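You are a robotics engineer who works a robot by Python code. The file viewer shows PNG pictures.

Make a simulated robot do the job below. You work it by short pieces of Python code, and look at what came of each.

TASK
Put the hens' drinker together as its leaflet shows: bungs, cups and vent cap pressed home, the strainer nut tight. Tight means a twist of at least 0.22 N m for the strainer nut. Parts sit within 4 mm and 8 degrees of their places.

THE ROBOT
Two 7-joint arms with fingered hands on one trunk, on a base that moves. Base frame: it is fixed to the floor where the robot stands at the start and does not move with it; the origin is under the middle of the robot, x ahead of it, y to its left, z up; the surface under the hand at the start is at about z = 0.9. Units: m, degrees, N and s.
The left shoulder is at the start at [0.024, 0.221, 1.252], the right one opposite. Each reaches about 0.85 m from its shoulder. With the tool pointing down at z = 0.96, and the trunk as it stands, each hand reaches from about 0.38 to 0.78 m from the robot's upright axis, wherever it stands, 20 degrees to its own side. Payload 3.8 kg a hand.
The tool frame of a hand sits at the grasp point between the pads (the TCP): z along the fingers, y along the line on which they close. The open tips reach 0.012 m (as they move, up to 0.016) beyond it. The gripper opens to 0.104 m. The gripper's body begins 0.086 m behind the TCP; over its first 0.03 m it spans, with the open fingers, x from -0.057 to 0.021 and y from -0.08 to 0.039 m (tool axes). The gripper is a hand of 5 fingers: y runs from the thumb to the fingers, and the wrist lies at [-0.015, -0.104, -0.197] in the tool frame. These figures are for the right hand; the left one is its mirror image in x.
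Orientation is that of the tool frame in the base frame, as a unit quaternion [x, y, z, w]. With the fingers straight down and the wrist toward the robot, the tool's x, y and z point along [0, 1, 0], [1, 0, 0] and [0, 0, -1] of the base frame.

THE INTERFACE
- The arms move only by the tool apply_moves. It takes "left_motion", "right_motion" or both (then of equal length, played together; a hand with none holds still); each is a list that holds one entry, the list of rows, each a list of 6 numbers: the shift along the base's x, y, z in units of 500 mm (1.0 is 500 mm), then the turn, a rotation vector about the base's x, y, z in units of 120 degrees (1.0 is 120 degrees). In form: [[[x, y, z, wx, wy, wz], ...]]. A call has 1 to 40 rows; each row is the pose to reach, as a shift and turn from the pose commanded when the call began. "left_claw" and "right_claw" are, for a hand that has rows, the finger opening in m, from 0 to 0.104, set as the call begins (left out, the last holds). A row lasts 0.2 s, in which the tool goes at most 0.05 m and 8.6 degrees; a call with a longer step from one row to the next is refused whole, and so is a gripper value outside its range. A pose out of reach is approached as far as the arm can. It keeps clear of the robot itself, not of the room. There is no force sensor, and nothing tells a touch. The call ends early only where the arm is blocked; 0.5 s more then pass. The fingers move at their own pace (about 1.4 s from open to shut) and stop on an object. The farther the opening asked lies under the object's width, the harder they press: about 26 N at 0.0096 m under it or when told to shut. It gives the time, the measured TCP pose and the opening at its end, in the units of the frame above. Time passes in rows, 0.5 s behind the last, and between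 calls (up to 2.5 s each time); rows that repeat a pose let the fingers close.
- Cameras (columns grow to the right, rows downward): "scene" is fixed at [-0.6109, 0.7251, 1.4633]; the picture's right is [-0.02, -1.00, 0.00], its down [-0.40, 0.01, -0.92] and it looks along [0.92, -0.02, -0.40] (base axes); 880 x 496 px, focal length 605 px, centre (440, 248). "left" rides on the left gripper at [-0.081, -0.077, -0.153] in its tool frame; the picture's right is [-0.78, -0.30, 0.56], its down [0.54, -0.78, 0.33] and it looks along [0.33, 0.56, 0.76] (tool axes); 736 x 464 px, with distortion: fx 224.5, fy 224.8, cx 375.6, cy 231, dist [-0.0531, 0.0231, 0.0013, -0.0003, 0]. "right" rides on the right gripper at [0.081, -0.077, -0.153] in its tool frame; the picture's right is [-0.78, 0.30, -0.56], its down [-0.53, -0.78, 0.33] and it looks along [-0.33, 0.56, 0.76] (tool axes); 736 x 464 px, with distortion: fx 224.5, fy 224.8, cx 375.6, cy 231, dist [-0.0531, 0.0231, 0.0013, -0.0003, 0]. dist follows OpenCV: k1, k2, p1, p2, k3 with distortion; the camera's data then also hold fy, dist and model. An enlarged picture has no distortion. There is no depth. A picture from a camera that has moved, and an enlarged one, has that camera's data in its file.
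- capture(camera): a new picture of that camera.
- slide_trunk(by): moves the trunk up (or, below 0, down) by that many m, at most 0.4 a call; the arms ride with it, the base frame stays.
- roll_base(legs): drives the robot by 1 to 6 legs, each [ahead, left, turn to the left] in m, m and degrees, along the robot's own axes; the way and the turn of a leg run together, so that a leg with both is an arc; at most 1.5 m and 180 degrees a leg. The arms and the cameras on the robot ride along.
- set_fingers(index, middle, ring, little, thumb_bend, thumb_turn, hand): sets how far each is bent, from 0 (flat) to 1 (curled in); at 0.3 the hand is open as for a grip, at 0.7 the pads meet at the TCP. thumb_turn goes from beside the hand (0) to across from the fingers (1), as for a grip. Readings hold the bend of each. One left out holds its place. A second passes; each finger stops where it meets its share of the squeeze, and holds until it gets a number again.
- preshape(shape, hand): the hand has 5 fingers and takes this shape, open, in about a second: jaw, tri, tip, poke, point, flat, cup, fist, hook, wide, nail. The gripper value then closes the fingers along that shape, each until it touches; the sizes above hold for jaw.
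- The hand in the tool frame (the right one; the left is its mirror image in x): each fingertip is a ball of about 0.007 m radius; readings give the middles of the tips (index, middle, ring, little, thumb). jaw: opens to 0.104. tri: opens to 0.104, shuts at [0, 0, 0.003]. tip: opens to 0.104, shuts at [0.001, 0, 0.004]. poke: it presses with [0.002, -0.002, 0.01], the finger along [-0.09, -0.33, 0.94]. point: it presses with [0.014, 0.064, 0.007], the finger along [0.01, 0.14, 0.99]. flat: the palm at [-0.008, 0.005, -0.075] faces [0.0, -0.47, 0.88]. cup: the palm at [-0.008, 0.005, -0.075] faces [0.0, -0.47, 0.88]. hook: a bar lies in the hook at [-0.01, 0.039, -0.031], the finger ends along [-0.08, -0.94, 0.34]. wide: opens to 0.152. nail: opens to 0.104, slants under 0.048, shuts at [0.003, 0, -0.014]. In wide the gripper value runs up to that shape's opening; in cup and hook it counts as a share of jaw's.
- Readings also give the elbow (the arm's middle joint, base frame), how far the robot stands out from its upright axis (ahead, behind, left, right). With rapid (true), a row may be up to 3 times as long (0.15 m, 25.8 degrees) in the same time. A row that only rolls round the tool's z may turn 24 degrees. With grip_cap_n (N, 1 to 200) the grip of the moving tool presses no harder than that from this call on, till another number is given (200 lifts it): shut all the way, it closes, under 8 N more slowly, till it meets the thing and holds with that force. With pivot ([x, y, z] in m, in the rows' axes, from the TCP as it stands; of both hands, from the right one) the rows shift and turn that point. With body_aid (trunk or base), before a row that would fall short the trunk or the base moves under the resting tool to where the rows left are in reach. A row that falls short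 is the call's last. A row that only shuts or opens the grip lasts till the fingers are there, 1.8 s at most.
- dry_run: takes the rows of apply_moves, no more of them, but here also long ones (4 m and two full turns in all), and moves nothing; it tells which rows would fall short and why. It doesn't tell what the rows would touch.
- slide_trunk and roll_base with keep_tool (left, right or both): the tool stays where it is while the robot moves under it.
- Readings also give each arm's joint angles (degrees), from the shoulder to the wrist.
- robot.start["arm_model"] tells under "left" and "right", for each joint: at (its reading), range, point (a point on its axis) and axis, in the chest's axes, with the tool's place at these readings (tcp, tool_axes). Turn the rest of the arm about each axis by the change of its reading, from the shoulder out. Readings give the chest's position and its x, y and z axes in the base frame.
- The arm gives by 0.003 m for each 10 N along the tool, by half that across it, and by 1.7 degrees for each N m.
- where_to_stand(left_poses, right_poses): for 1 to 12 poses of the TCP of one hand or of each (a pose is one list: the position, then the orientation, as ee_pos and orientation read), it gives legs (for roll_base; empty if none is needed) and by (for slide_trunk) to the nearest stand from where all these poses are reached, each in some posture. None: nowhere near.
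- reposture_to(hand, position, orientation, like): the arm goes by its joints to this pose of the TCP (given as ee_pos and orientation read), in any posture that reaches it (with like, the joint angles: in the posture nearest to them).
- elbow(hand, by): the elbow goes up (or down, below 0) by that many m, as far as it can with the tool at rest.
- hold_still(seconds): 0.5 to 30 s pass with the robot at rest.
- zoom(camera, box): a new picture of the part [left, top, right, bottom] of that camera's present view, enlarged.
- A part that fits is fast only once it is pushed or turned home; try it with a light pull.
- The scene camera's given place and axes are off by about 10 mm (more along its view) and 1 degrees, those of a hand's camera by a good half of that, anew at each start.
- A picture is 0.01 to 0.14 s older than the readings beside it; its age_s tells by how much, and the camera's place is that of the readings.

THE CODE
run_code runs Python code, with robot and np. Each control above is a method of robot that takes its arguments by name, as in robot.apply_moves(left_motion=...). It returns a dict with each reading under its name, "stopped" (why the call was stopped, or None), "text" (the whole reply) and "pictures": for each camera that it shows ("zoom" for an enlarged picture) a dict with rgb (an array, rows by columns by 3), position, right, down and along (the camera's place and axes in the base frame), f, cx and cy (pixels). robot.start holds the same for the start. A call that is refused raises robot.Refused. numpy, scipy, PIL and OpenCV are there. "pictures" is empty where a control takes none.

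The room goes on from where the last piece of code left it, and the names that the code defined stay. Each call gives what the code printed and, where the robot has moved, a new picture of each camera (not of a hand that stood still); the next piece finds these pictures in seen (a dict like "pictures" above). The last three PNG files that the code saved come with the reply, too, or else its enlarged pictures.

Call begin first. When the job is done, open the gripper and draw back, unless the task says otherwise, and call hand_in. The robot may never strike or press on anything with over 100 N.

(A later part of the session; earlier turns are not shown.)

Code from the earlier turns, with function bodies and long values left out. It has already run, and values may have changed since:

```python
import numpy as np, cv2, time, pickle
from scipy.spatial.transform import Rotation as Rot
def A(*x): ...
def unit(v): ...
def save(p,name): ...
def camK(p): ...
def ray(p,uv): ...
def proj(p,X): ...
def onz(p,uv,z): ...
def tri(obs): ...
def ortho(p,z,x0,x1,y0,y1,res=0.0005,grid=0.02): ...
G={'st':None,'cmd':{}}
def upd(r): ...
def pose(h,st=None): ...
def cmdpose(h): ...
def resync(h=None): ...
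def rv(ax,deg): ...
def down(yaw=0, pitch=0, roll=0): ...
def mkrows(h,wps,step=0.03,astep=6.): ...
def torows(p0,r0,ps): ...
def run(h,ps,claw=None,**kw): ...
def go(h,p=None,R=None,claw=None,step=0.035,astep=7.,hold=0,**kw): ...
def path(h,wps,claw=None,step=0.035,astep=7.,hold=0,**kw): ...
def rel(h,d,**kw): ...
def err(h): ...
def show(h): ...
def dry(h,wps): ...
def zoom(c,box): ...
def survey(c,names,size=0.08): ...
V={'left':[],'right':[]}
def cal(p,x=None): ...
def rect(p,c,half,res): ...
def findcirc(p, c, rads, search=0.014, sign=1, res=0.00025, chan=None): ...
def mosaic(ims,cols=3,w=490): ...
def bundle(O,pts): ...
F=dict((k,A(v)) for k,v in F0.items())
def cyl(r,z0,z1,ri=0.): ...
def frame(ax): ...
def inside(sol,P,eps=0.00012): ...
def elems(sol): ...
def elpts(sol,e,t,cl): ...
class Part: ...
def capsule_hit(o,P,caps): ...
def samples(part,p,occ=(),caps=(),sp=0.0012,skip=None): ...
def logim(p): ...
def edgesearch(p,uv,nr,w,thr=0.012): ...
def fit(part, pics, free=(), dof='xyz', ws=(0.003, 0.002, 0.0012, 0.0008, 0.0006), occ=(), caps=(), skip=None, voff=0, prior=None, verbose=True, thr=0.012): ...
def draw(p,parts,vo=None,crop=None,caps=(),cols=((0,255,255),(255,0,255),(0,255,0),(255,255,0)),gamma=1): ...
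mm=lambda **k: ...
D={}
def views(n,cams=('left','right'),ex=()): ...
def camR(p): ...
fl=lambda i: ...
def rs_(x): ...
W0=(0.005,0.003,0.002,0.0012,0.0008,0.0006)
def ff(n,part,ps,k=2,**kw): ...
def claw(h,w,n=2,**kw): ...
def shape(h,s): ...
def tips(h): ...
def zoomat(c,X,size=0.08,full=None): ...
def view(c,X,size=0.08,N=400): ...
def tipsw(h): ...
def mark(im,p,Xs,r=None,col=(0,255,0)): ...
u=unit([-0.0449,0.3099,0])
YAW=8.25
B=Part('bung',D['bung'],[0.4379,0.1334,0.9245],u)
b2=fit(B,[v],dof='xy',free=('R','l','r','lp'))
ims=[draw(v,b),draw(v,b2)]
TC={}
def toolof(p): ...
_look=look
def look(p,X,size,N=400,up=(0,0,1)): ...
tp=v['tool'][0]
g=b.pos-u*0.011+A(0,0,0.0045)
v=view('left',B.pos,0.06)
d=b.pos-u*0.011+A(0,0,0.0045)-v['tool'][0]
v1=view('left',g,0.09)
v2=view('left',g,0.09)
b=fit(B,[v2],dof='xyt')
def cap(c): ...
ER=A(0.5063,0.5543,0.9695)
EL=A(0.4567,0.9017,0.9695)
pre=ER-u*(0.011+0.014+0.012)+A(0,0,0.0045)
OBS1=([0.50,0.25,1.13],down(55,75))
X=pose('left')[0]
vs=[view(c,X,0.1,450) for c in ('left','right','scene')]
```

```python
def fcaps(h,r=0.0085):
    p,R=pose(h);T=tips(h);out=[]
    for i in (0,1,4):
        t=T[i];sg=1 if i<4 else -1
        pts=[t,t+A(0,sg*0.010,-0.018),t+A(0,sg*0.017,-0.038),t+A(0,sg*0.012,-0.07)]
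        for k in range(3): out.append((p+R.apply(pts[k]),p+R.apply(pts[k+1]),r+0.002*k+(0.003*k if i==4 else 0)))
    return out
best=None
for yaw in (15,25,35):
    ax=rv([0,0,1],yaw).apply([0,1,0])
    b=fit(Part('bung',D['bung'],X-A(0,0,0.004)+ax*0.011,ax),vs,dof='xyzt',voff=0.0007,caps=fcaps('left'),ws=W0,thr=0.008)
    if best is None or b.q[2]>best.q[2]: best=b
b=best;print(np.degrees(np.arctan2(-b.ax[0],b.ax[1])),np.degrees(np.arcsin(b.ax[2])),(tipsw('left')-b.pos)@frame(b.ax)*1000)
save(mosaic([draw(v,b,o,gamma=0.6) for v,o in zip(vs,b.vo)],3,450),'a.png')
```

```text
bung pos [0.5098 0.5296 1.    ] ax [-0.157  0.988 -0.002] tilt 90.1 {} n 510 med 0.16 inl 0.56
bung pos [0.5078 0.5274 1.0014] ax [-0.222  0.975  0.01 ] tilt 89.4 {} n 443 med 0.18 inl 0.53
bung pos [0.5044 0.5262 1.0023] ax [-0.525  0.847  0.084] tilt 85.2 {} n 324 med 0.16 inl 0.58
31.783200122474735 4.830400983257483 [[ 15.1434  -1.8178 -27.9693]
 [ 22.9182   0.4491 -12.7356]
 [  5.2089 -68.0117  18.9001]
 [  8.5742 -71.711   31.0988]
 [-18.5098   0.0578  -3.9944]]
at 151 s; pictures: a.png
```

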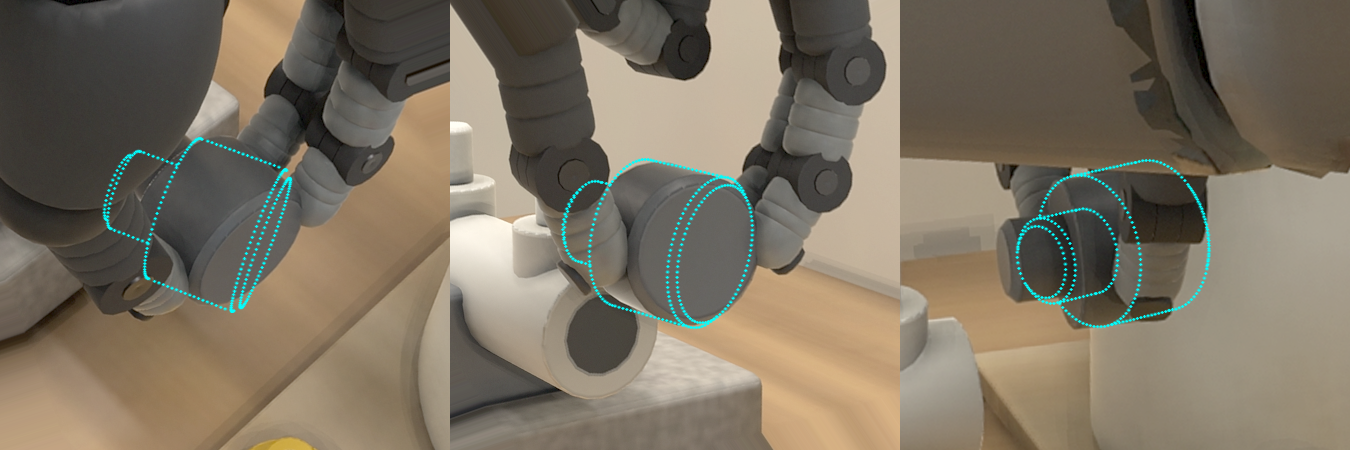

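```python
def ang(b): return 'yaw %.1f pitch %.1f'%(np.degrees(np.arctan2(-b.ax[0]*np.sign(b.ax[1]),abs(b.ax[1]))),np.degrees(np.arcsin(b.ax[2])))
b=fit(Part('bung',D['bung'],[0.5098,0.5296,1.0],u),vs,dof='xyzt',voff=0.0007,caps=fcaps('left'),thr=0.008,free=('R','l','r','lp','c'))
print(ang(b),(tipsw('left')-b.pos)@frame(b.ax)*1000,b.vo*1000)
save(mosaic([draw(v,b,o,gamma=0.6) for v,o in zip(vs,b.vo)],3,450),'a.png')
```

```text
bung pos [0.5109 0.5296 0.9995] ax [-0.062  0.998 -0.033] tilt 91.9 {'R': 16.92, 'l': 21.5, 'r': 9.23, 'lp': 14.16, 'c': 1.99} n 532 med 0.08 inl 0.77
yaw 3.5 pitch -1.9 [[ 19.905   -1.5201 -20.5952]
 [ 19.482   -1.1121  -3.3527]
 [ -8.3072 -72.4269   8.6172]
 [-10.9463 -77.5341  20.4819]
 [-21.121   -1.8434 -15.3404]] [[-0.2046 -0.4412 -0.2985]
 [-0.0488  0.0941 -0.2707]
 [ 0.2533  0.3471  0.5693]]
at 151 s; pictures: a.png
```

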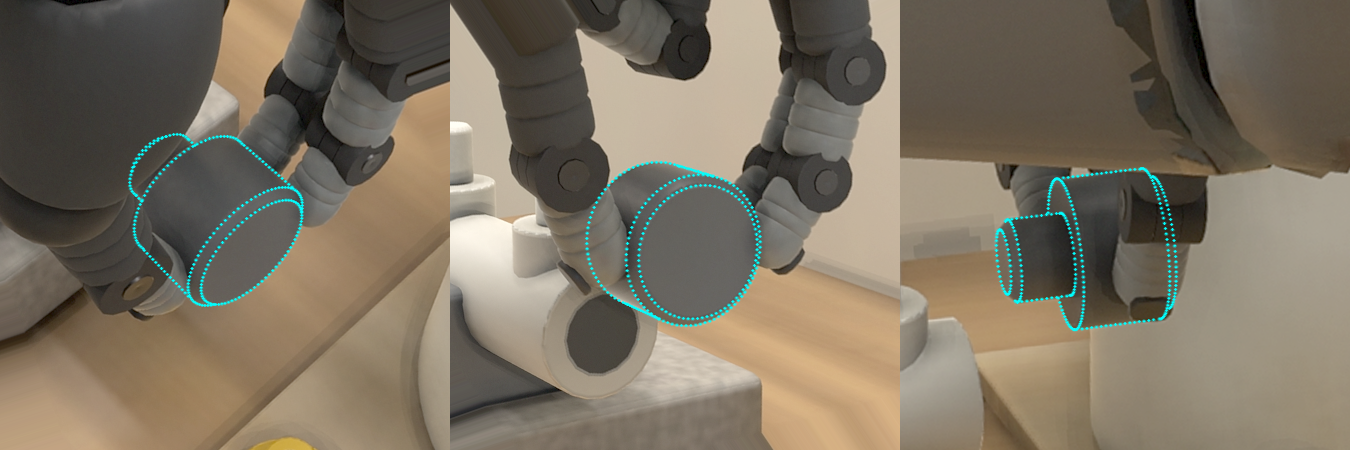

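```python
lib6 = r'''
def shifted(v,o):
    q=dict(v);q['position']=A(v['position'])+o
    if 'tool' in v: q['tool']=(v['tool'][0]+o,v['tool'][1])
    return q
def register(v,ref,occ=(),caps=(),skip=None,thr=0.008,ws=(0.0025,0.0015,0.001,0.0007),verbose=True):
    r=fit(ref,[v],dof='',voff=0.0012,occ=occ,caps=caps,skip=skip,thr=thr,ws=ws,verbose=False)
    if not hasattr(r,'vo'): print('  reg failed',v['cam']);return v
    if verbose: print('  reg',v['cam'],(r.vo[0]*1000).round(2),'n %d med %.2f inl %.2f'%r.q)
    return shifted(v,r.vo[0])
def inhand(h,b,tool=None):
    p,R=tool or pose(h);G['held']=(h,b.copy(),R.inv().apply(b.pos-p),R.inv().apply(b.ax))
def heldnow(cmd=False):
    h,b,lp,la=G['held'];p,R=cmdpose(h) if cmd else pose(h)
    return Part(b.kind,b.d,p+R.apply(lp),R.apply(la))
def rot_between(a,b):
    c=np.cross(a,b);s=np.linalg.norm(c)
    return Rot.identity() if s<1e-9 else Rot.from_rotvec(c/s*np.arctan2(s,a@b))
def bring(h,b,pos,ax=None,tool=None,**kw):
    # move so that the measured part b comes to pos/ax
    p,R=cmdpose(h);tp=(tool or pose(h))[0]
    dR=Rot.identity() if ax is None else rot_between(b.ax,unit(ax))
    newtp=A(pos)+dR.apply(tp-b.pos)
    kw.setdefault('step',0.008);kw.setdefault('astep',3);kw.setdefault('hold',1)
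    return go(h,p+newtp-tp,dR*R,**kw)
'''
open('lib6.py','w').write(lib6); exec(lib6)
D['bung']=mm(R=17,l=21.7,r=9.3,lp=14,c=2);b.d=D['bung']
inhand('left',b)
bring('left',b,ER-u*0.020+A(0,0,0.012),u);bring('left',heldnow(),ER-u*0.019,u);show('left')
ENDR=Part('tube',mm(R=16.8,l=6,ri=10.3),ER,-u);ENDL=Part('tube',mm(R=16.8,l=6,ri=10.3),EL,u)
skipE=lambda e:e[:3]==('c',0,0)
def meas_bung(END,cams=('left','right','scene'),h='left'):
    b=heldnow();vs=[view(c,(b.pos*2+END.pos)/3,0.085,450) for c in cams];cp=fcaps(h)
    vs=[register(v,END,occ=[b],caps=cp,skip=skipE) if v['cam']!=h else v for v in vs]
    b=fit(b,vs,dof='xyzt',voff=0.0003,caps=cp,thr=0.008,occ=[Part('tube',mm(R=17,l=100,ri=0),END.pos,END.ax)]);inhand(h,b)
    tip=b.pos+b.ax*0.014;e=(tip-END.pos)@frame(-END.ax)*1000
    print(ang(b),'tip offset (lat, vert, along)',e.round(2),'gap to shoulder %.1f'%((END.pos-b.pos)@(-END.ax)*1000))
    save(mosaic([draw(v,[b,END],gamma=0.6) for v in vs]+[(255*(v['rgb']/255.)**0.6) for v in vs],len(vs),400),'a.png')
    return b
b=meas_bung(ENDR)
```

```text
left pos [0.5083 0.5222 0.976 ] err mm [-1.6  1.2  0.9] deg [ 0.1 -0.3  0.1] w 0.0264 elb [0.2023, 0.7586, 1.2234] q [82.0, 58.5, -92.0, 113.6, 43.4, -72.5, 76.5]
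  reg right [-0.41  0.19  0.04] n 13 med 0.14 inl 0.54
  reg scene [-0.05  0.18  0.04] n 57 med 0.10 inl 0.81
bung pos [0.5086 0.5339 0.9701] ax [-0.071  0.997 -0.042] tilt 92.4 {} n 488 med 0.14 inl 0.60
yaw 4.1 pitch -2.4 tip offset (lat, vert, along) [ 0.37 -0.03 -6.53] gap to shoulder 20.5
at 153 s; pictures: scene, left, a.png
```

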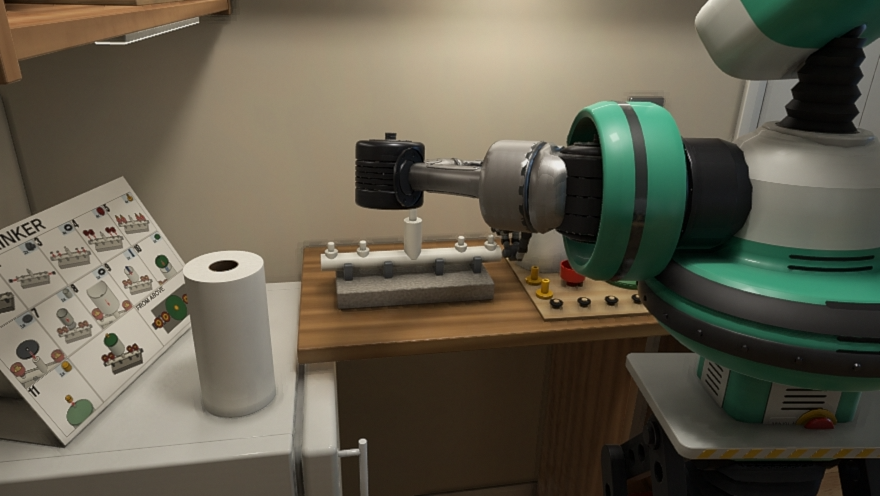

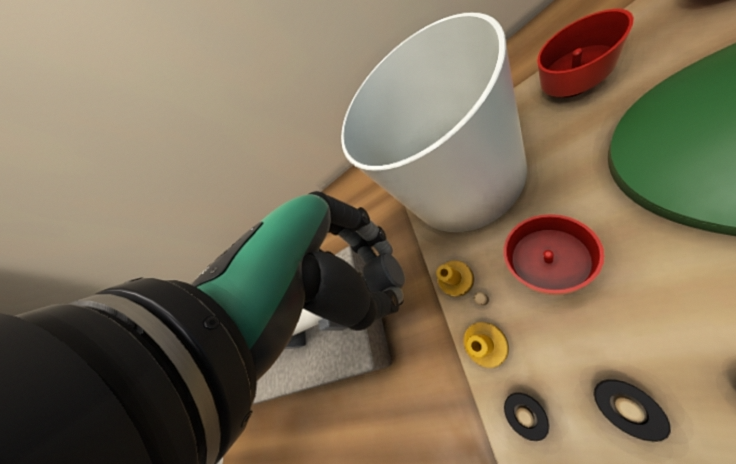

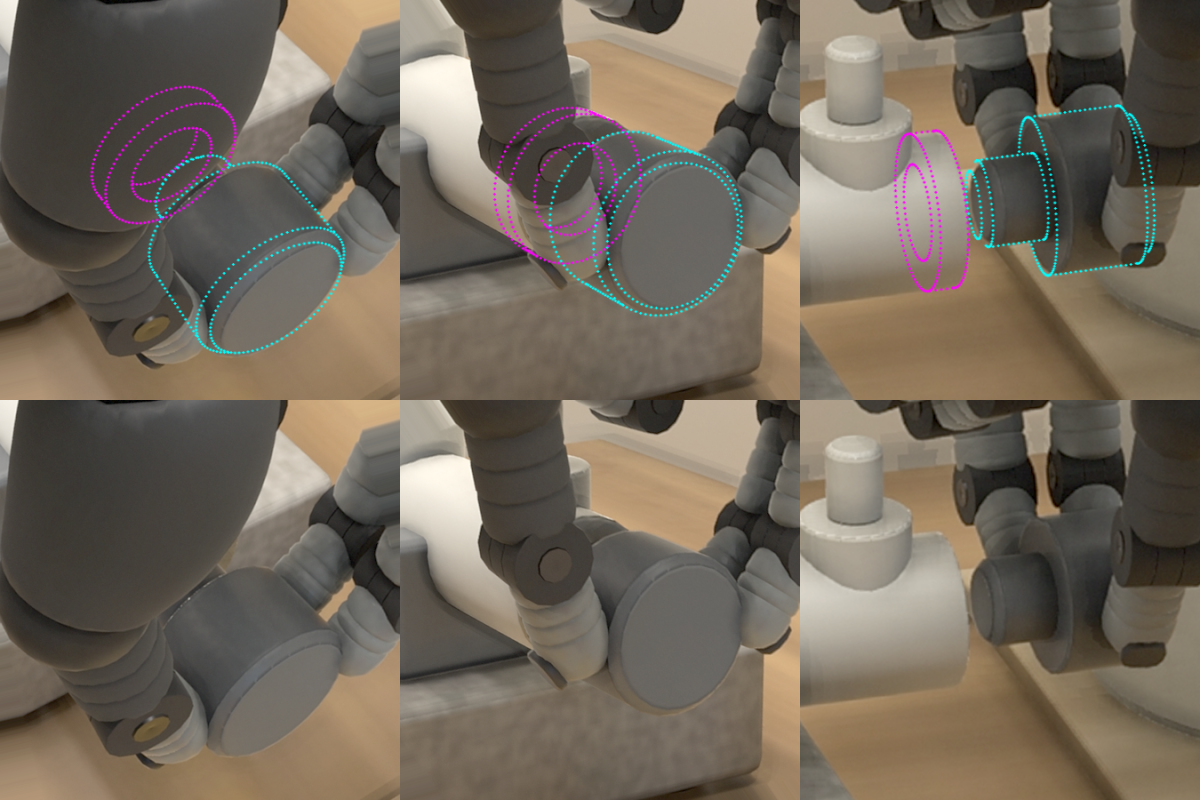

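```python
lib6+=r'''
def score(part,pics,occ=(),caps=(),skip=None,thr=0.008):
    tot=0;n=0
    for k,p in enumerate(pics):
        q=shifted(p,part.vo[k]) if hasattr(part,'vo') and len(part.vo)==len(pics) else p
        sc=p['f']/((part.pos-A(q['position']))@A(p['along']))
        for e,t,uv,nr in samples(part,q,occ,caps,skip=skip):
            off,ok,wt=edgesearch(q,uv,nr,max(2,0.0005*sc),thr)
            tot+=(ok*np.sqrt(wt)*np.exp(-0.5*(off/sc/0.00022)**2)).sum();n+=len(t)
    return tot/max(n,1)
def mfit(part,pics,n=6,sp=0.001,sa=2.,verbose=True,**kw):
    rng=np.random.default_rng(0);res=[];dof=kw.get('dof','xyz');kw.setdefault('thr',0.008)
    for v in pics: logim(v)
    for i in range(n):
        q=part.copy();k2=dict(kw)
        if i:
            q.pos+=rng.normal(size=3)*sp*A([c in dof for c in 'xyz'])
            if 't' in dof: q.ax=unit(q.ax+rng.normal(size=3)*np.radians(sa))
        if 'ws' not in kw: k2['ws']=(0.003,0.002,0.0012,0.0008,0.0006) if i%2 else (0.0015,0.0012,0.0008,0.0006)
        f=fit(q,pics,verbose=False,**k2)
        if hasattr(f,'q'): res.append((score(f,pics,kw.get('occ',()),kw.get('caps',()),kw.get('skip'),kw['thr']),f))
    res.sort(key=lambda r:-r[0]);f=res[0][1];f.score=res[0][0]
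    if verbose: print(f,'tilt %.1f'%f.tilt(),'scores',[round(r[0],2) for r in res],'spread',[round(float(np.linalg.norm(r[1].pos-f.pos))*1000,1) for r in res[1:]])
    return f
'''
open('lib6.py','w').write(lib6); exec(lib6)
def meas_bung(END,cams=('left','right','scene'),h='left',b=None,held=True):
    b=b or heldnow();vs=[view(c,(b.pos*2+END.pos)/3,0.085,450) for c in cams];cp=fcaps(h) if held else ()
    vs=[register(v,END,occ=[b],caps=cp,skip=skipE) if v['cam']=='scene' else v for v in vs]
    b=mfit(b,vs,dof='xyzt',voff=0.0005,caps=cp,occ=[Part('tube',mm(R=17,l=100,ri=0),END.pos,END.ax)])
    if held: inhand(h,b)
    tip=b.pos+b.ax*0.014;e=(tip-END.pos)@frame(-END.ax)*1000
    print(ang(b),'tip offset (lat, vert, along)',e.round(2),'gap to shoulder %.1f'%((END.pos-b.pos)@(-END.ax)*1000),b.vo*1000)
    save(mosaic([draw(v,b,o,gamma=0.6) for v,o in zip(vs,b.vo)]+[(255*(v['rgb']/255.)**0.6) for v in vs],len(vs),400),'a.png')
    return b
b=meas_bung(ENDR,b=Part('bung',D['bung'],b.pos,u))
```

```text
reg scene [-0.    0.26  0.06] n 57 med 0.12 inl 0.72
bung pos [0.508  0.5332 0.9705] ax [-0.181  0.983  0.019] tilt 88.9 scores [np.float64(0.73), np.float64(0.72), np.float64(0.72), np.float64(0.72), np.float64(0.65), np.float64(0.55)] spread [0.1, 0.2, 0.2, 1.8, 1.8]
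yaw 10.5 pitch 1.1 tip offset (lat, vert, along) [-1.88 -1.31 -7.11] gap to shoulder 21.1 [[ 0.5158 -0.2421  0.3408]
 [-0.5294 -0.0335 -0.3585]
 [ 0.0136  0.2757  0.0176]]
at 153 s; pictures: a.png
```

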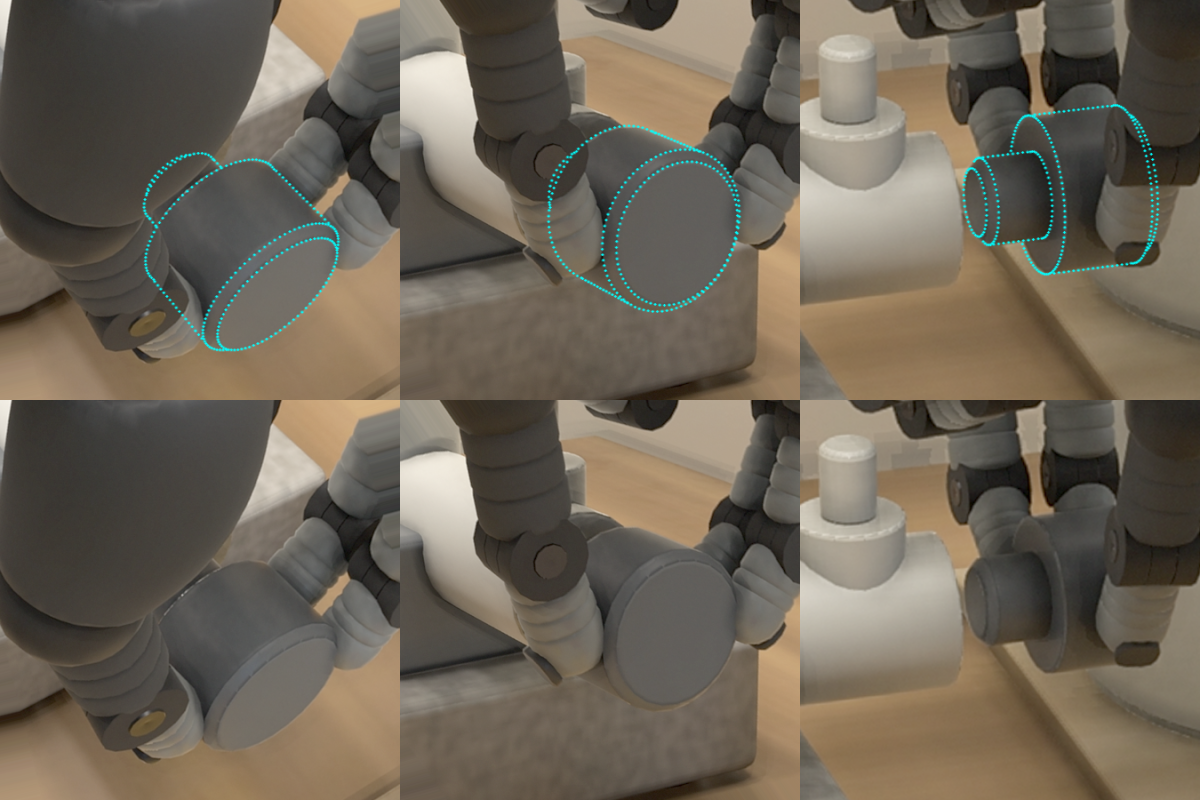

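```python
bring('left',b,ER-u*0.017,u);show('left')
for k in range(5):
    rel('left',u*0.003,step=0.002,hold=0);print(k,(err('left')[0]@frame(u)).round(1),tips('left')[[0,1,4]].ravel()*1000)
b=meas_bung(ENDR)
```

```text
left pos [0.5089 0.5256 0.9744] err mm [-1.3  0.2  0.2] deg [-0.   0.   0.1] w 0.0267 elb [0.1916, 0.7637, 1.2229] q [81.7, 60.1, -91.7, 113.7, 44.5, -69.6, 73.9]
0 [-0.6 -0.6  1.8] [ -9.4  19.2   3.5   9.1  22.2   3.    0.  -20.9   2.9]
1 [ 0.5 -1.2  0.8] [ -8.6  20.7   4.7   9.1  22.2   3.    0.  -20.9   2.9]
2 [ 0.2 -0.8 -0.9] [ -8.6  20.7   4.7   9.1  22.2   3.   -0.3 -21.2   3.4]
3 [-0.2 -0.6 -1.6] [ -8.6  20.7   4.7   9.1  22.2   3.   -0.9 -19.9   2.8]
4 [ 0.5 -0.5 -3.6] [ -8.6  20.7   4.7   9.1  22.2   3.   -0.9 -19.9   2.8]
  reg scene [0.03 0.46 0.1 ] n 57 med 0.12 inl 0.70
bung pos [0.5079 0.5479 0.9696] ax [-0.115  0.992 -0.05 ] tilt 92.9 scores [np.float64(0.73), np.float64(0.69), np.float64(0.51), np.float64(0.51), np.float64(0.48), np.float64(0.48)] spread [1.3, 0.5, 0.5, 0.8, 0.4]
yaw 6.6 pitch -2.9 tip offset (lat, vert, along) [1.1  0.64 7.36] gap to shoulder 6.6 [[-0.1913 -0.3692 -0.4334]
 [ 0.2544 -0.0266  0.6868]
 [-0.0634  0.3959 -0.2533]]
at 157 s; pictures: scene, left, a.png
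```

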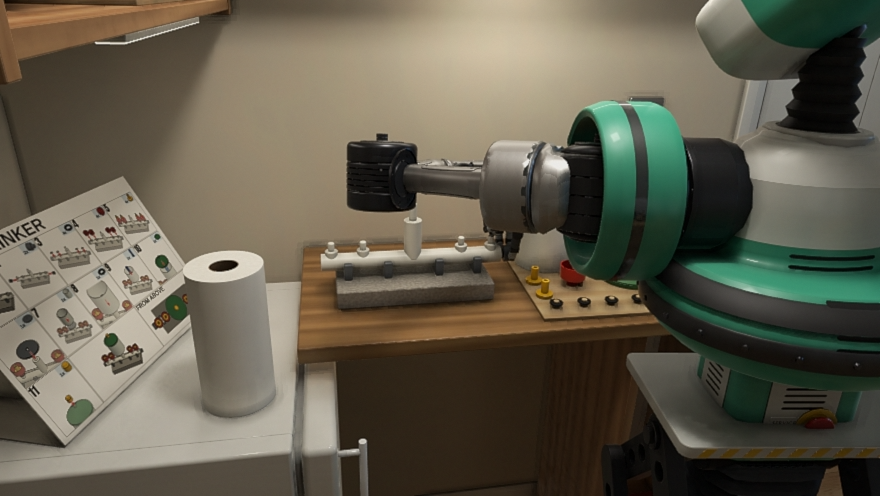

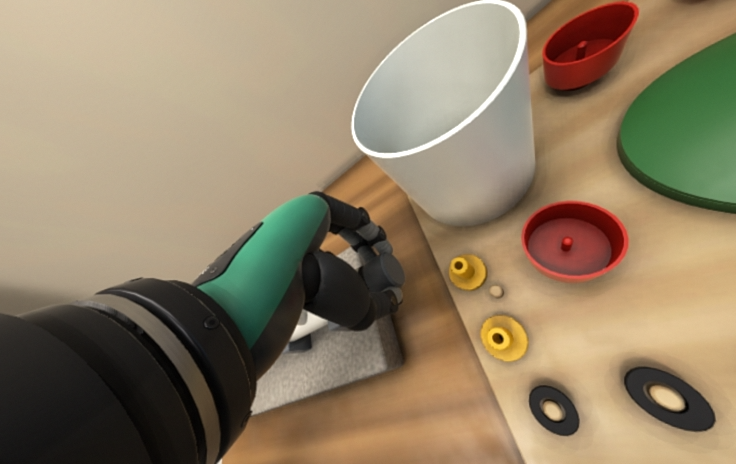

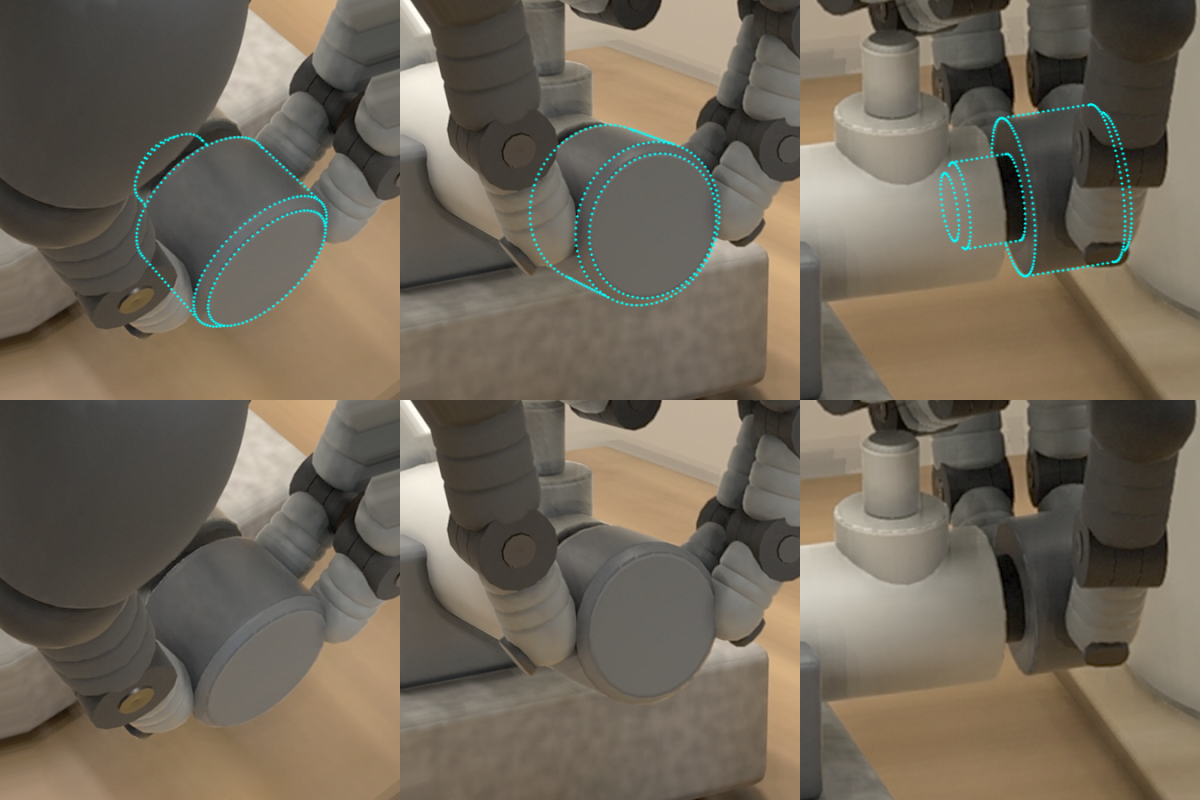

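```python
ZB=0.9928
NP={k:A(F[k][0],F[k][1],ZB) for k in ['n1','n2','n3','n4']}
def nip(k): return Part('stud',D['nip'],NP[k])
skipN=lambda e:e[:3]==('c',0,0)
ims=[]
def mon(k,b,END):
    v=view('scene',END.pos+A(0,0,0.01),0.085,400);n=fit(nip(k),[v],dof='y',skip=skipN,thr=0.008,verbose=False,ws=(0.002,0.001,0.0007))
    b=mfit(b,[v],dof='y',n=4,sp=0.002,caps=fcaps('left'),occ=[Part('tube',mm(R=17,l=100,ri=0),END.pos,END.ax)],verbose=False)
    ims.append(draw(v,[b,n],gamma=0.6))
    print('pipe shift %.2f'%((n.pos-NP[k])[1]*1000),'gap %.1f'%((END.pos-b.pos)@(-END.ax)*1000),'lag',(err('left')[0]@frame(u)).round(1),err('left')[1].round(1),G['st']['left_gripper_width'])
    return b
b=mon('n1',b,ENDR)
for k in range(3):
    rel('left',u*0.002,step=0.001,hold=0);b=mon('n1',b,ENDR)
save(mosaic(ims,4,370),'a.png')
```

```text
pipe shift 0.11 gap 7.5 lag [ 0.5 -0.5 -3.6] [-0.1 -0.1 -0.3] 0.0273
pipe shift 0.16 gap 6.6 lag [-1.2 -0.5 -2.8] [-0.2 -0.2 -0.4] 0.0272
pipe shift 0.13 gap 5.8 lag [-0.  -0.4 -5.3] [-0.2 -0.2 -0.4] 0.0272
pipe shift 0.14 gap 5.5 lag [ 0.1 -0.8 -6.9] [-0.2 -0.2 -0.5] 0.0272
at 159 s; pictures: scene, a.png
```

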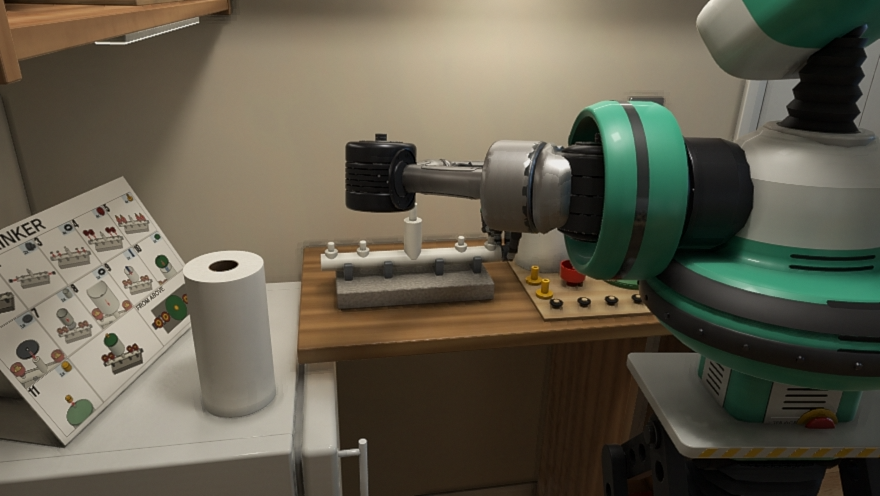

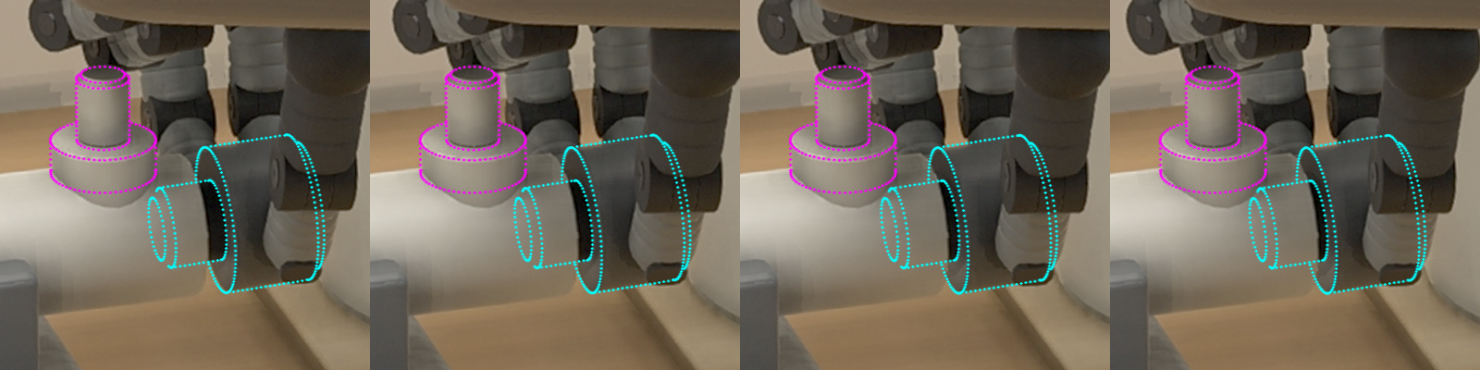

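```python
def body():
    s=G['st'];print('chest',s['chest position'],s['chest axes'][0],s['robot x, y, heading'],s['left_joint angles'])
body()
v1=view('right',ER+A(0,0,0.025),0.13,500);v2=view('scene',ER+A(0,0,0.025),0.13,500)
rel('left',-u*0.006,step=0.002,hold=1);b=mon('n1',b,ENDR);body()
save(mosaic([255*(v['rgb']/255.)**0.6 for v in (v1,v2)]+[ims[-1]],3,500),'a.png')
```

```text
chest [-0.0151, 0.3023, 1.2584] [0.999, -0.0017, -0.0458] [-0.0002, 0.3058, -0.2] [81.3, 63.2, -91.3, 114.3, 45.0, -67.2, 71.8]
pipe shift 0.11 gap 5.2 lag [-0.3  0.1 -2.5] [-0.2 -0.2 -0.3] 0.0272
chest [-0.0165, 0.3037, 1.2583] [0.999, -0.001, -0.0453] [-0.0002, 0.3059, -0.2] [81.2, 62.5, -91.2, 114.0, 44.8, -67.8, 72.2]
at 160 s; pictures: scene, a.png
```

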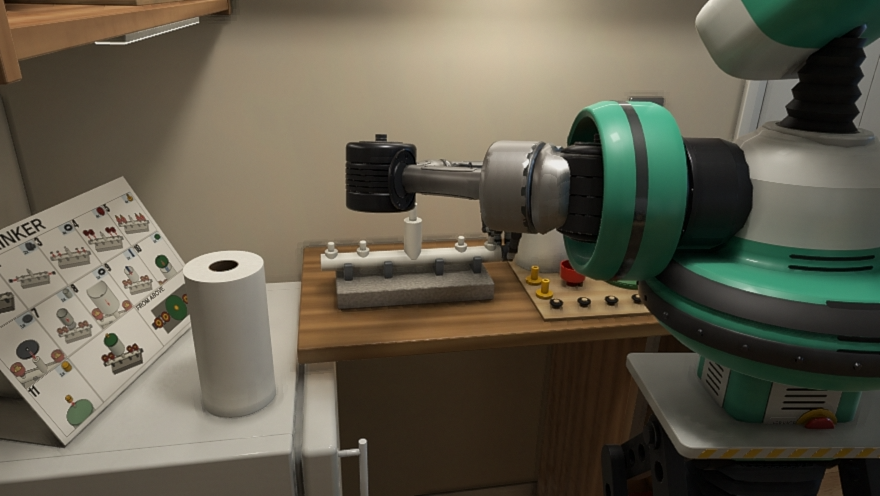

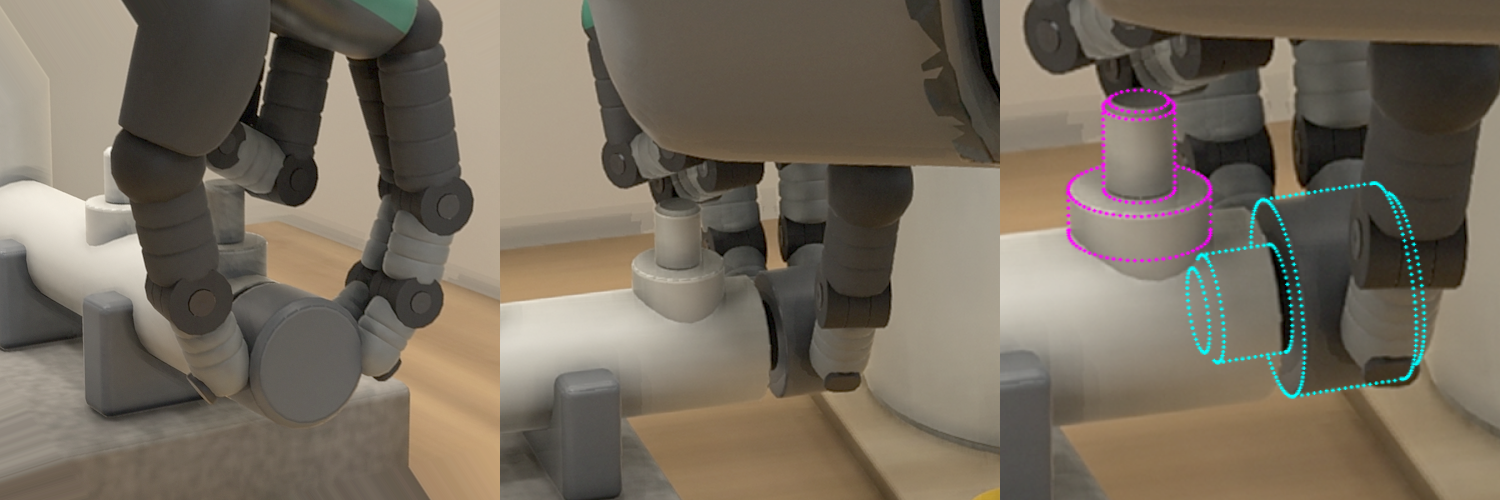

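```python
ims=[]
rel('left',u*0.006,step=0.002,hold=0)
for k in range(5):
    rel('left',u*0.002,step=0.001,hold=0);b=mon('n1',b,ENDR);body()
    if (ER-b.pos)@u<0.0007 or err('left')[0]@u<-13: break
save(mosaic(ims,len(ims),300),'a.png')
```

```text
pipe shift 0.20 gap 3.7 lag [ 0.5 -0.3 -7.4] [-0.   0.  -0.7] 0.0269
chest [-0.0164, 0.3022, 1.2577] [0.9989, -0.0016, -0.0459] [-0.0002, 0.3058, -0.2] [81.1, 63.3, -91.1, 114.2, 45.1, -67.2, 71.3]
pipe shift 0.17 gap 3.2 lag [ 0.4 -0.5 -9.1] [-0.   0.  -0.8] 0.0267
chest [-0.0162, 0.3019, 1.2577] [0.9989, -0.0017, -0.046] [-0.0002, 0.3058, -0.2] [81.1, 63.4, -91.1, 114.3, 45.1, -67.2, 71.2]
pipe shift 0.19 gap 3.1 lag [-0.6 -1.  -9.8] [ 0.2  0.1 -1.1] 0.0266
chest [-0.015, 0.3016, 1.2568] [0.9989, -0.0017, -0.0463] [-0.0001, 0.3057, -0.2] [81.2, 63.6, -91.1, 114.4, 45.2, -67.2, 70.7]
pipe shift 0.15 gap 3.1 lag [  0.8  -1.8 -11.5] [ 0.2  0.1 -1.2] 0.0266
chest [-0.0151, 0.3013, 1.2582] [0.9989, -0.0017, -0.0463] [-0.0002, 0.3057, -0.2] [81.1, 63.9, -91.0, 114.4, 45.2, -66.9, 70.4]
pipe shift -0.01 gap 2.2 lag [  1.3  -1.7 -10.9] [ 0.1  0.1 -1.2] 0.0266
chest [-0.015, 0.3018, 1.2582] [0.9989, -0.0014, -0.0463] [-0.0002, 0.3058, -0.2] [81.1, 64.2, -90.9, 114.4, 45.4, -66.7, 70.1]
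at 164 s; pictures: scene, left, a.png
```

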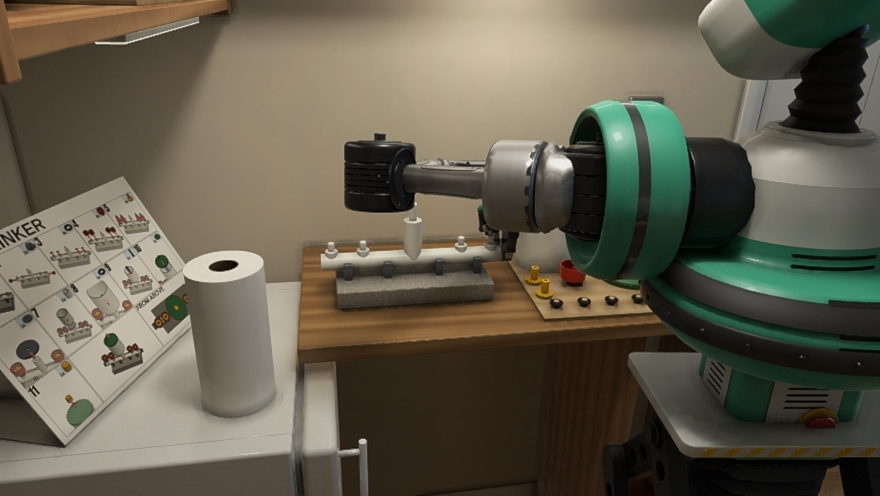

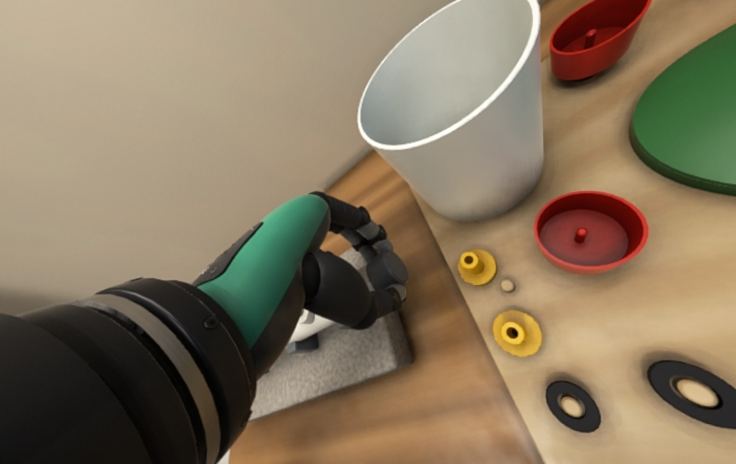

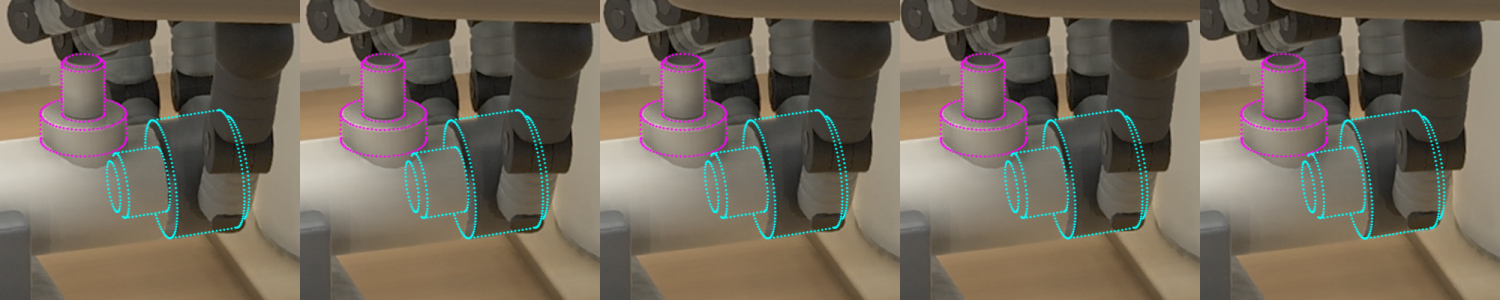

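```python
rel('left',-u*0.013,step=0.002,hold=0);print(err('left')[0]@frame(u))
claw('left',0.056,4);rel('left',[0,0,0.07],step=0.012,hold=1)
b=meas_bung(ENDR,b=b,held=False)
```

```text
[ 0.4787 -2.5736  1.8749]
  reg scene [0.04 0.36 0.11] n 56 med 0.07 inl 0.96
bung pos [0.5077 0.5537 0.9699] ax [-0.169  0.984 -0.054] tilt 93.1 scores [np.float64(0.66), np.float64(0.65), np.float64(0.65), np.float64(0.63), np.float64(0.49), np.float64(0.49)] spread [0.0, 0.0, 0.0, 0.9, 1.0]
yaw 9.8 pitch -3.1 tip offset (lat, vert, along) [ 0.97  0.33 13.18] gap to shoulder 0.8 [[ 0.2274 -0.7047 -0.2824]
 [-0.4596  0.066  -0.0965]
 [ 0.2321  0.6387  0.379 ]]
at 170 s; pictures: scene, left, a.png
```

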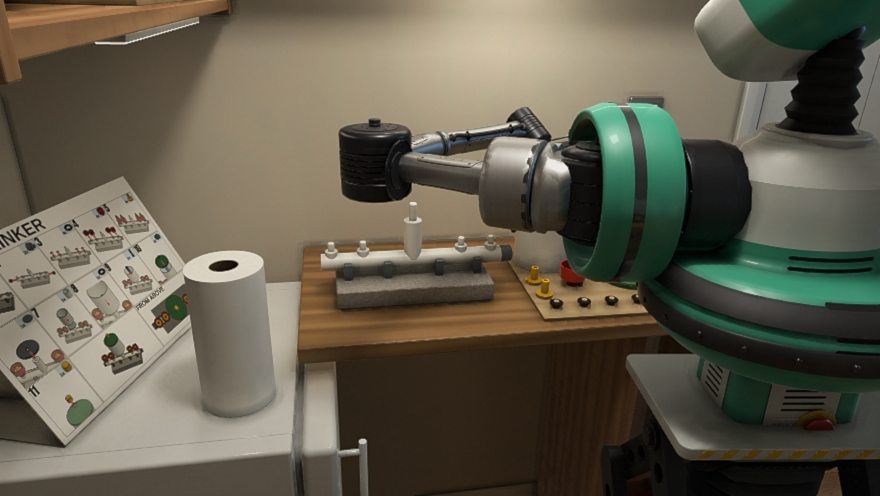

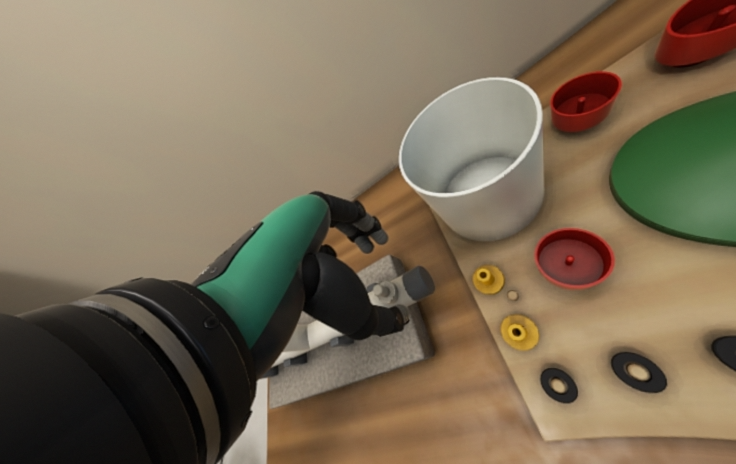

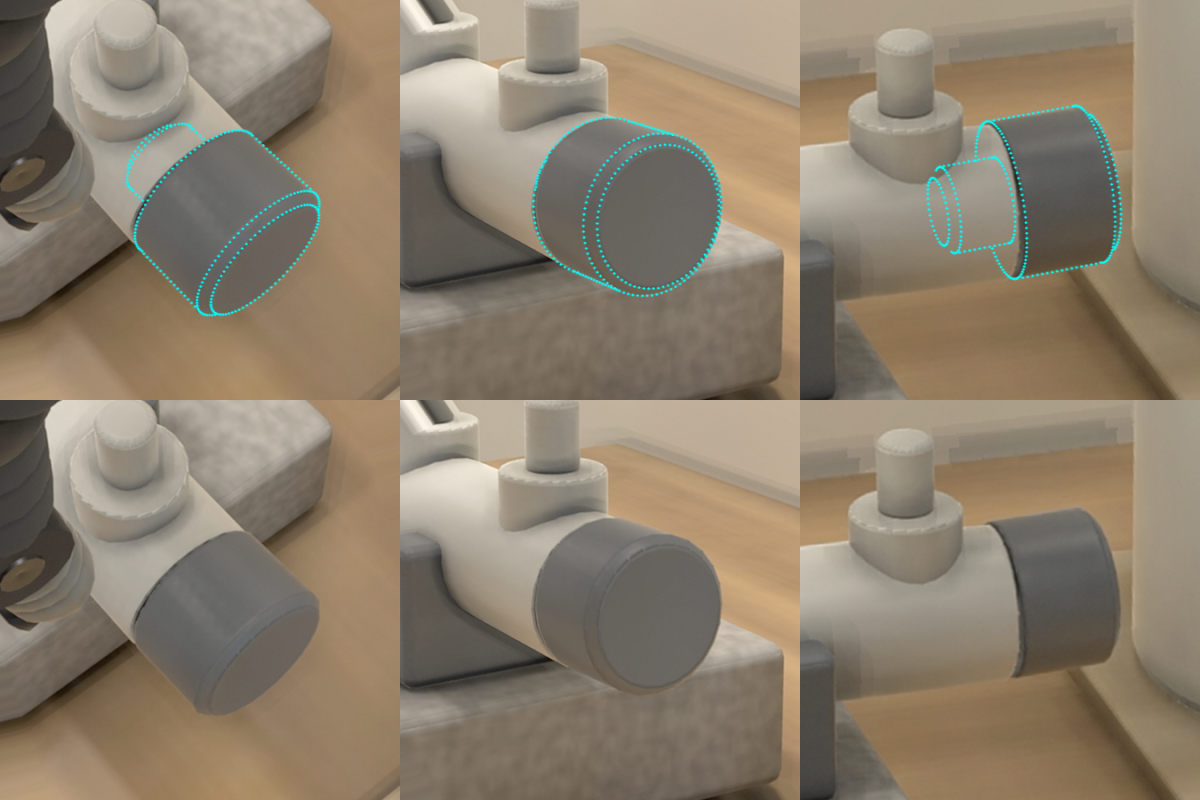

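```python
def rawscene(END): return view('scene',END.pos-END.ax*0.0+A(0,0,0.0),0.06,400)
def headend(END,v=None):
    v=v or rawscene(END)
    q=fit(Part('bung',D['bung'],END.pos,-END.ax),[v],dof='yz',ws=(0.002,0.001,0.0007,0.0005),thr=0.008,skip=lambda e:e[1]>1,occ=[Part('tube',mm(R=17,l=100,ri=0),END.pos,END.ax)],verbose=False)
    print('gap %.2f'%((END.pos-q.pos)@(-END.ax)*1000),q.q);return v
vA=headend(ENDR)
g=ER-u*0.0125+A(0,0,0.0035)
go('left',g+A(0,0,0.03),down(YAW),step=0.015);go('left',g,None,step=0.008,hold=1);rel('left',g-pose('left')[0],hold=0)
claw('left',0.0,6,grip_cap_n=26);print(tips('left')[[0,1,4]].ravel()*1000,err('left')[0]@frame(u))
rel('left',u*0.014,step=0.002,hold=2);print(err('left')[0]@frame(u));vB=rawscene(ENDR)
rel('left',-u*0.019,step=0.002,hold=2);print(err('left')[0]@frame(u));vC=rawscene(ENDR)
rel('left',u*0.015,step=0.002,hold=1);rel('left',-u*0.010,step=0.002,hold=0);print(err('left')[0]@frame(u))
claw('left',0.056,4);rel('left',[0,0,0.08],step=0.012,hold=1)
vD=headend(ENDR)
save(mosaic([255*(v['rgb']/255.)**0.6 for v in (vA,vB,vC,vD)],4,380),'a.png')
```

```text
gap 1.36 (151, 0.13090062070185907, 0.6357615894039735)
[ -9.3  18.7   3.9   8.8  19.1   3.7   0.5 -22.8   1.9] [ 1.8613 -6.9     0.8839]
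[ 2.7604 -7.3    -9.0025]
[ 2.3418 -7.4     5.7133]
[ 2.1166 -6.8     1.2511]
gap 1.95 (157, 0.1924255662947202, 0.5159235668789809)
at 186 s; pictures: scene, a.png
```

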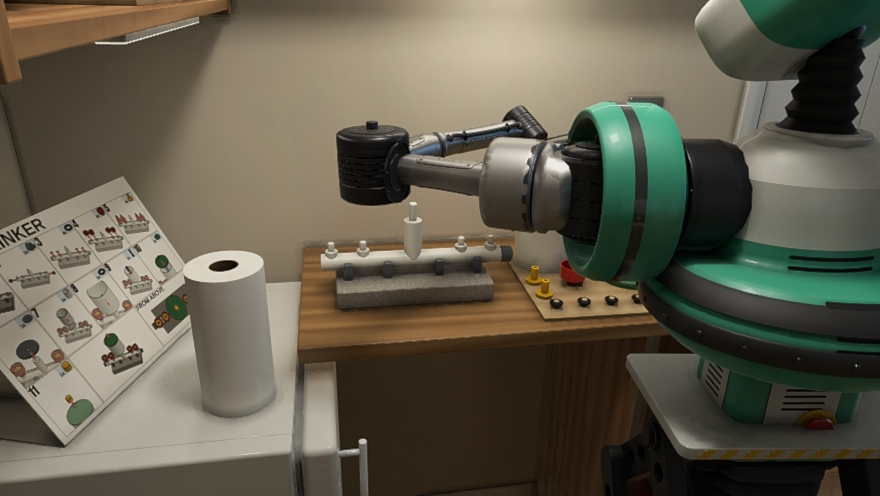

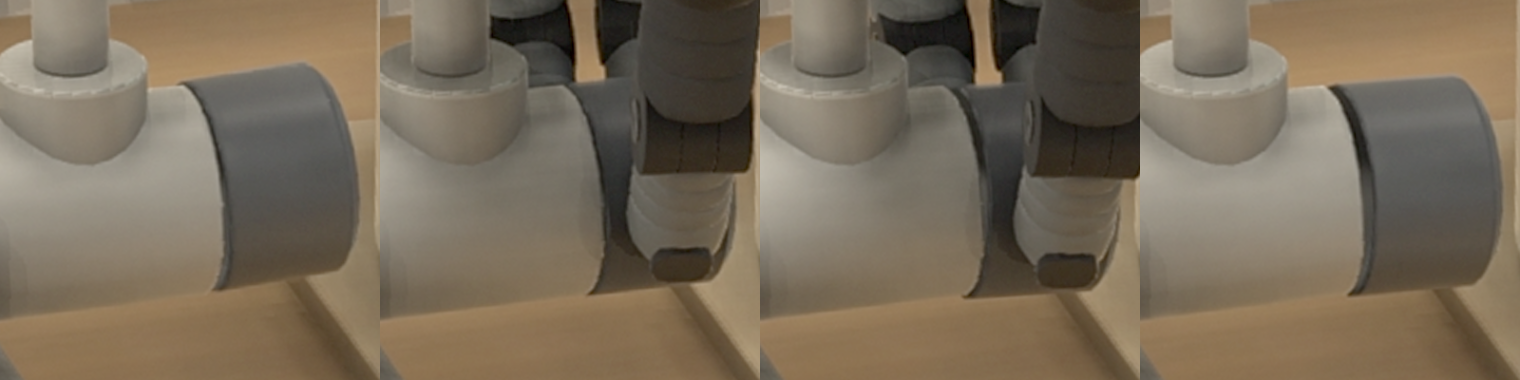

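```python
g=ER-u*0.0125+A(0,0,0.0045)
go('left',g+A(0,0,0.03),down(YAW,0,12),step=0.015);go('left',g,None,step=0.008,hold=1);print(err('left')[0]@frame(u))
claw('left',0.0,6,grip_cap_n=26);print(tips('left')[[0,1,4]].ravel()*1000,err('left')[0]@frame(u))
vs=[]
for k in range(3):
    rel('left',u*0.005,step=0.002,hold=1);print(err('left')[0]@frame(u));vs.append(rawscene(ENDR))
rel('left',-u*0.008,step=0.002,hold=0);print(err('left')[0]@frame(u));vs.append(rawscene(ENDR))
claw('left',0.056,4);rel('left',[0,0,0.08],step=0.012,hold=1)
vs.append(headend(ENDR));vs.append(view('left',ER,0.06,400))
save(mosaic([255*(v['rgb']/255.)**0.6 for v in vs],3,400),'a.png')
```

```text
[-0.7023 -1.      0.6785]
[ -9.1  22.4   3.2  10.4  22.6   3.5   0.  -18.7   2.9] [-0.589  -1.1     0.7632]
[ 0.2083 -1.9    -1.5231]
[-0.4386 -2.6    -4.7116]
[-1.4555 -3.1    -9.0591]
[-1.117  -2.7    -1.5123]
gap 0.79 (155, 0.1688286835055654, 0.5483870967741935)
at 200 s; pictures: scene, left, a.png
```

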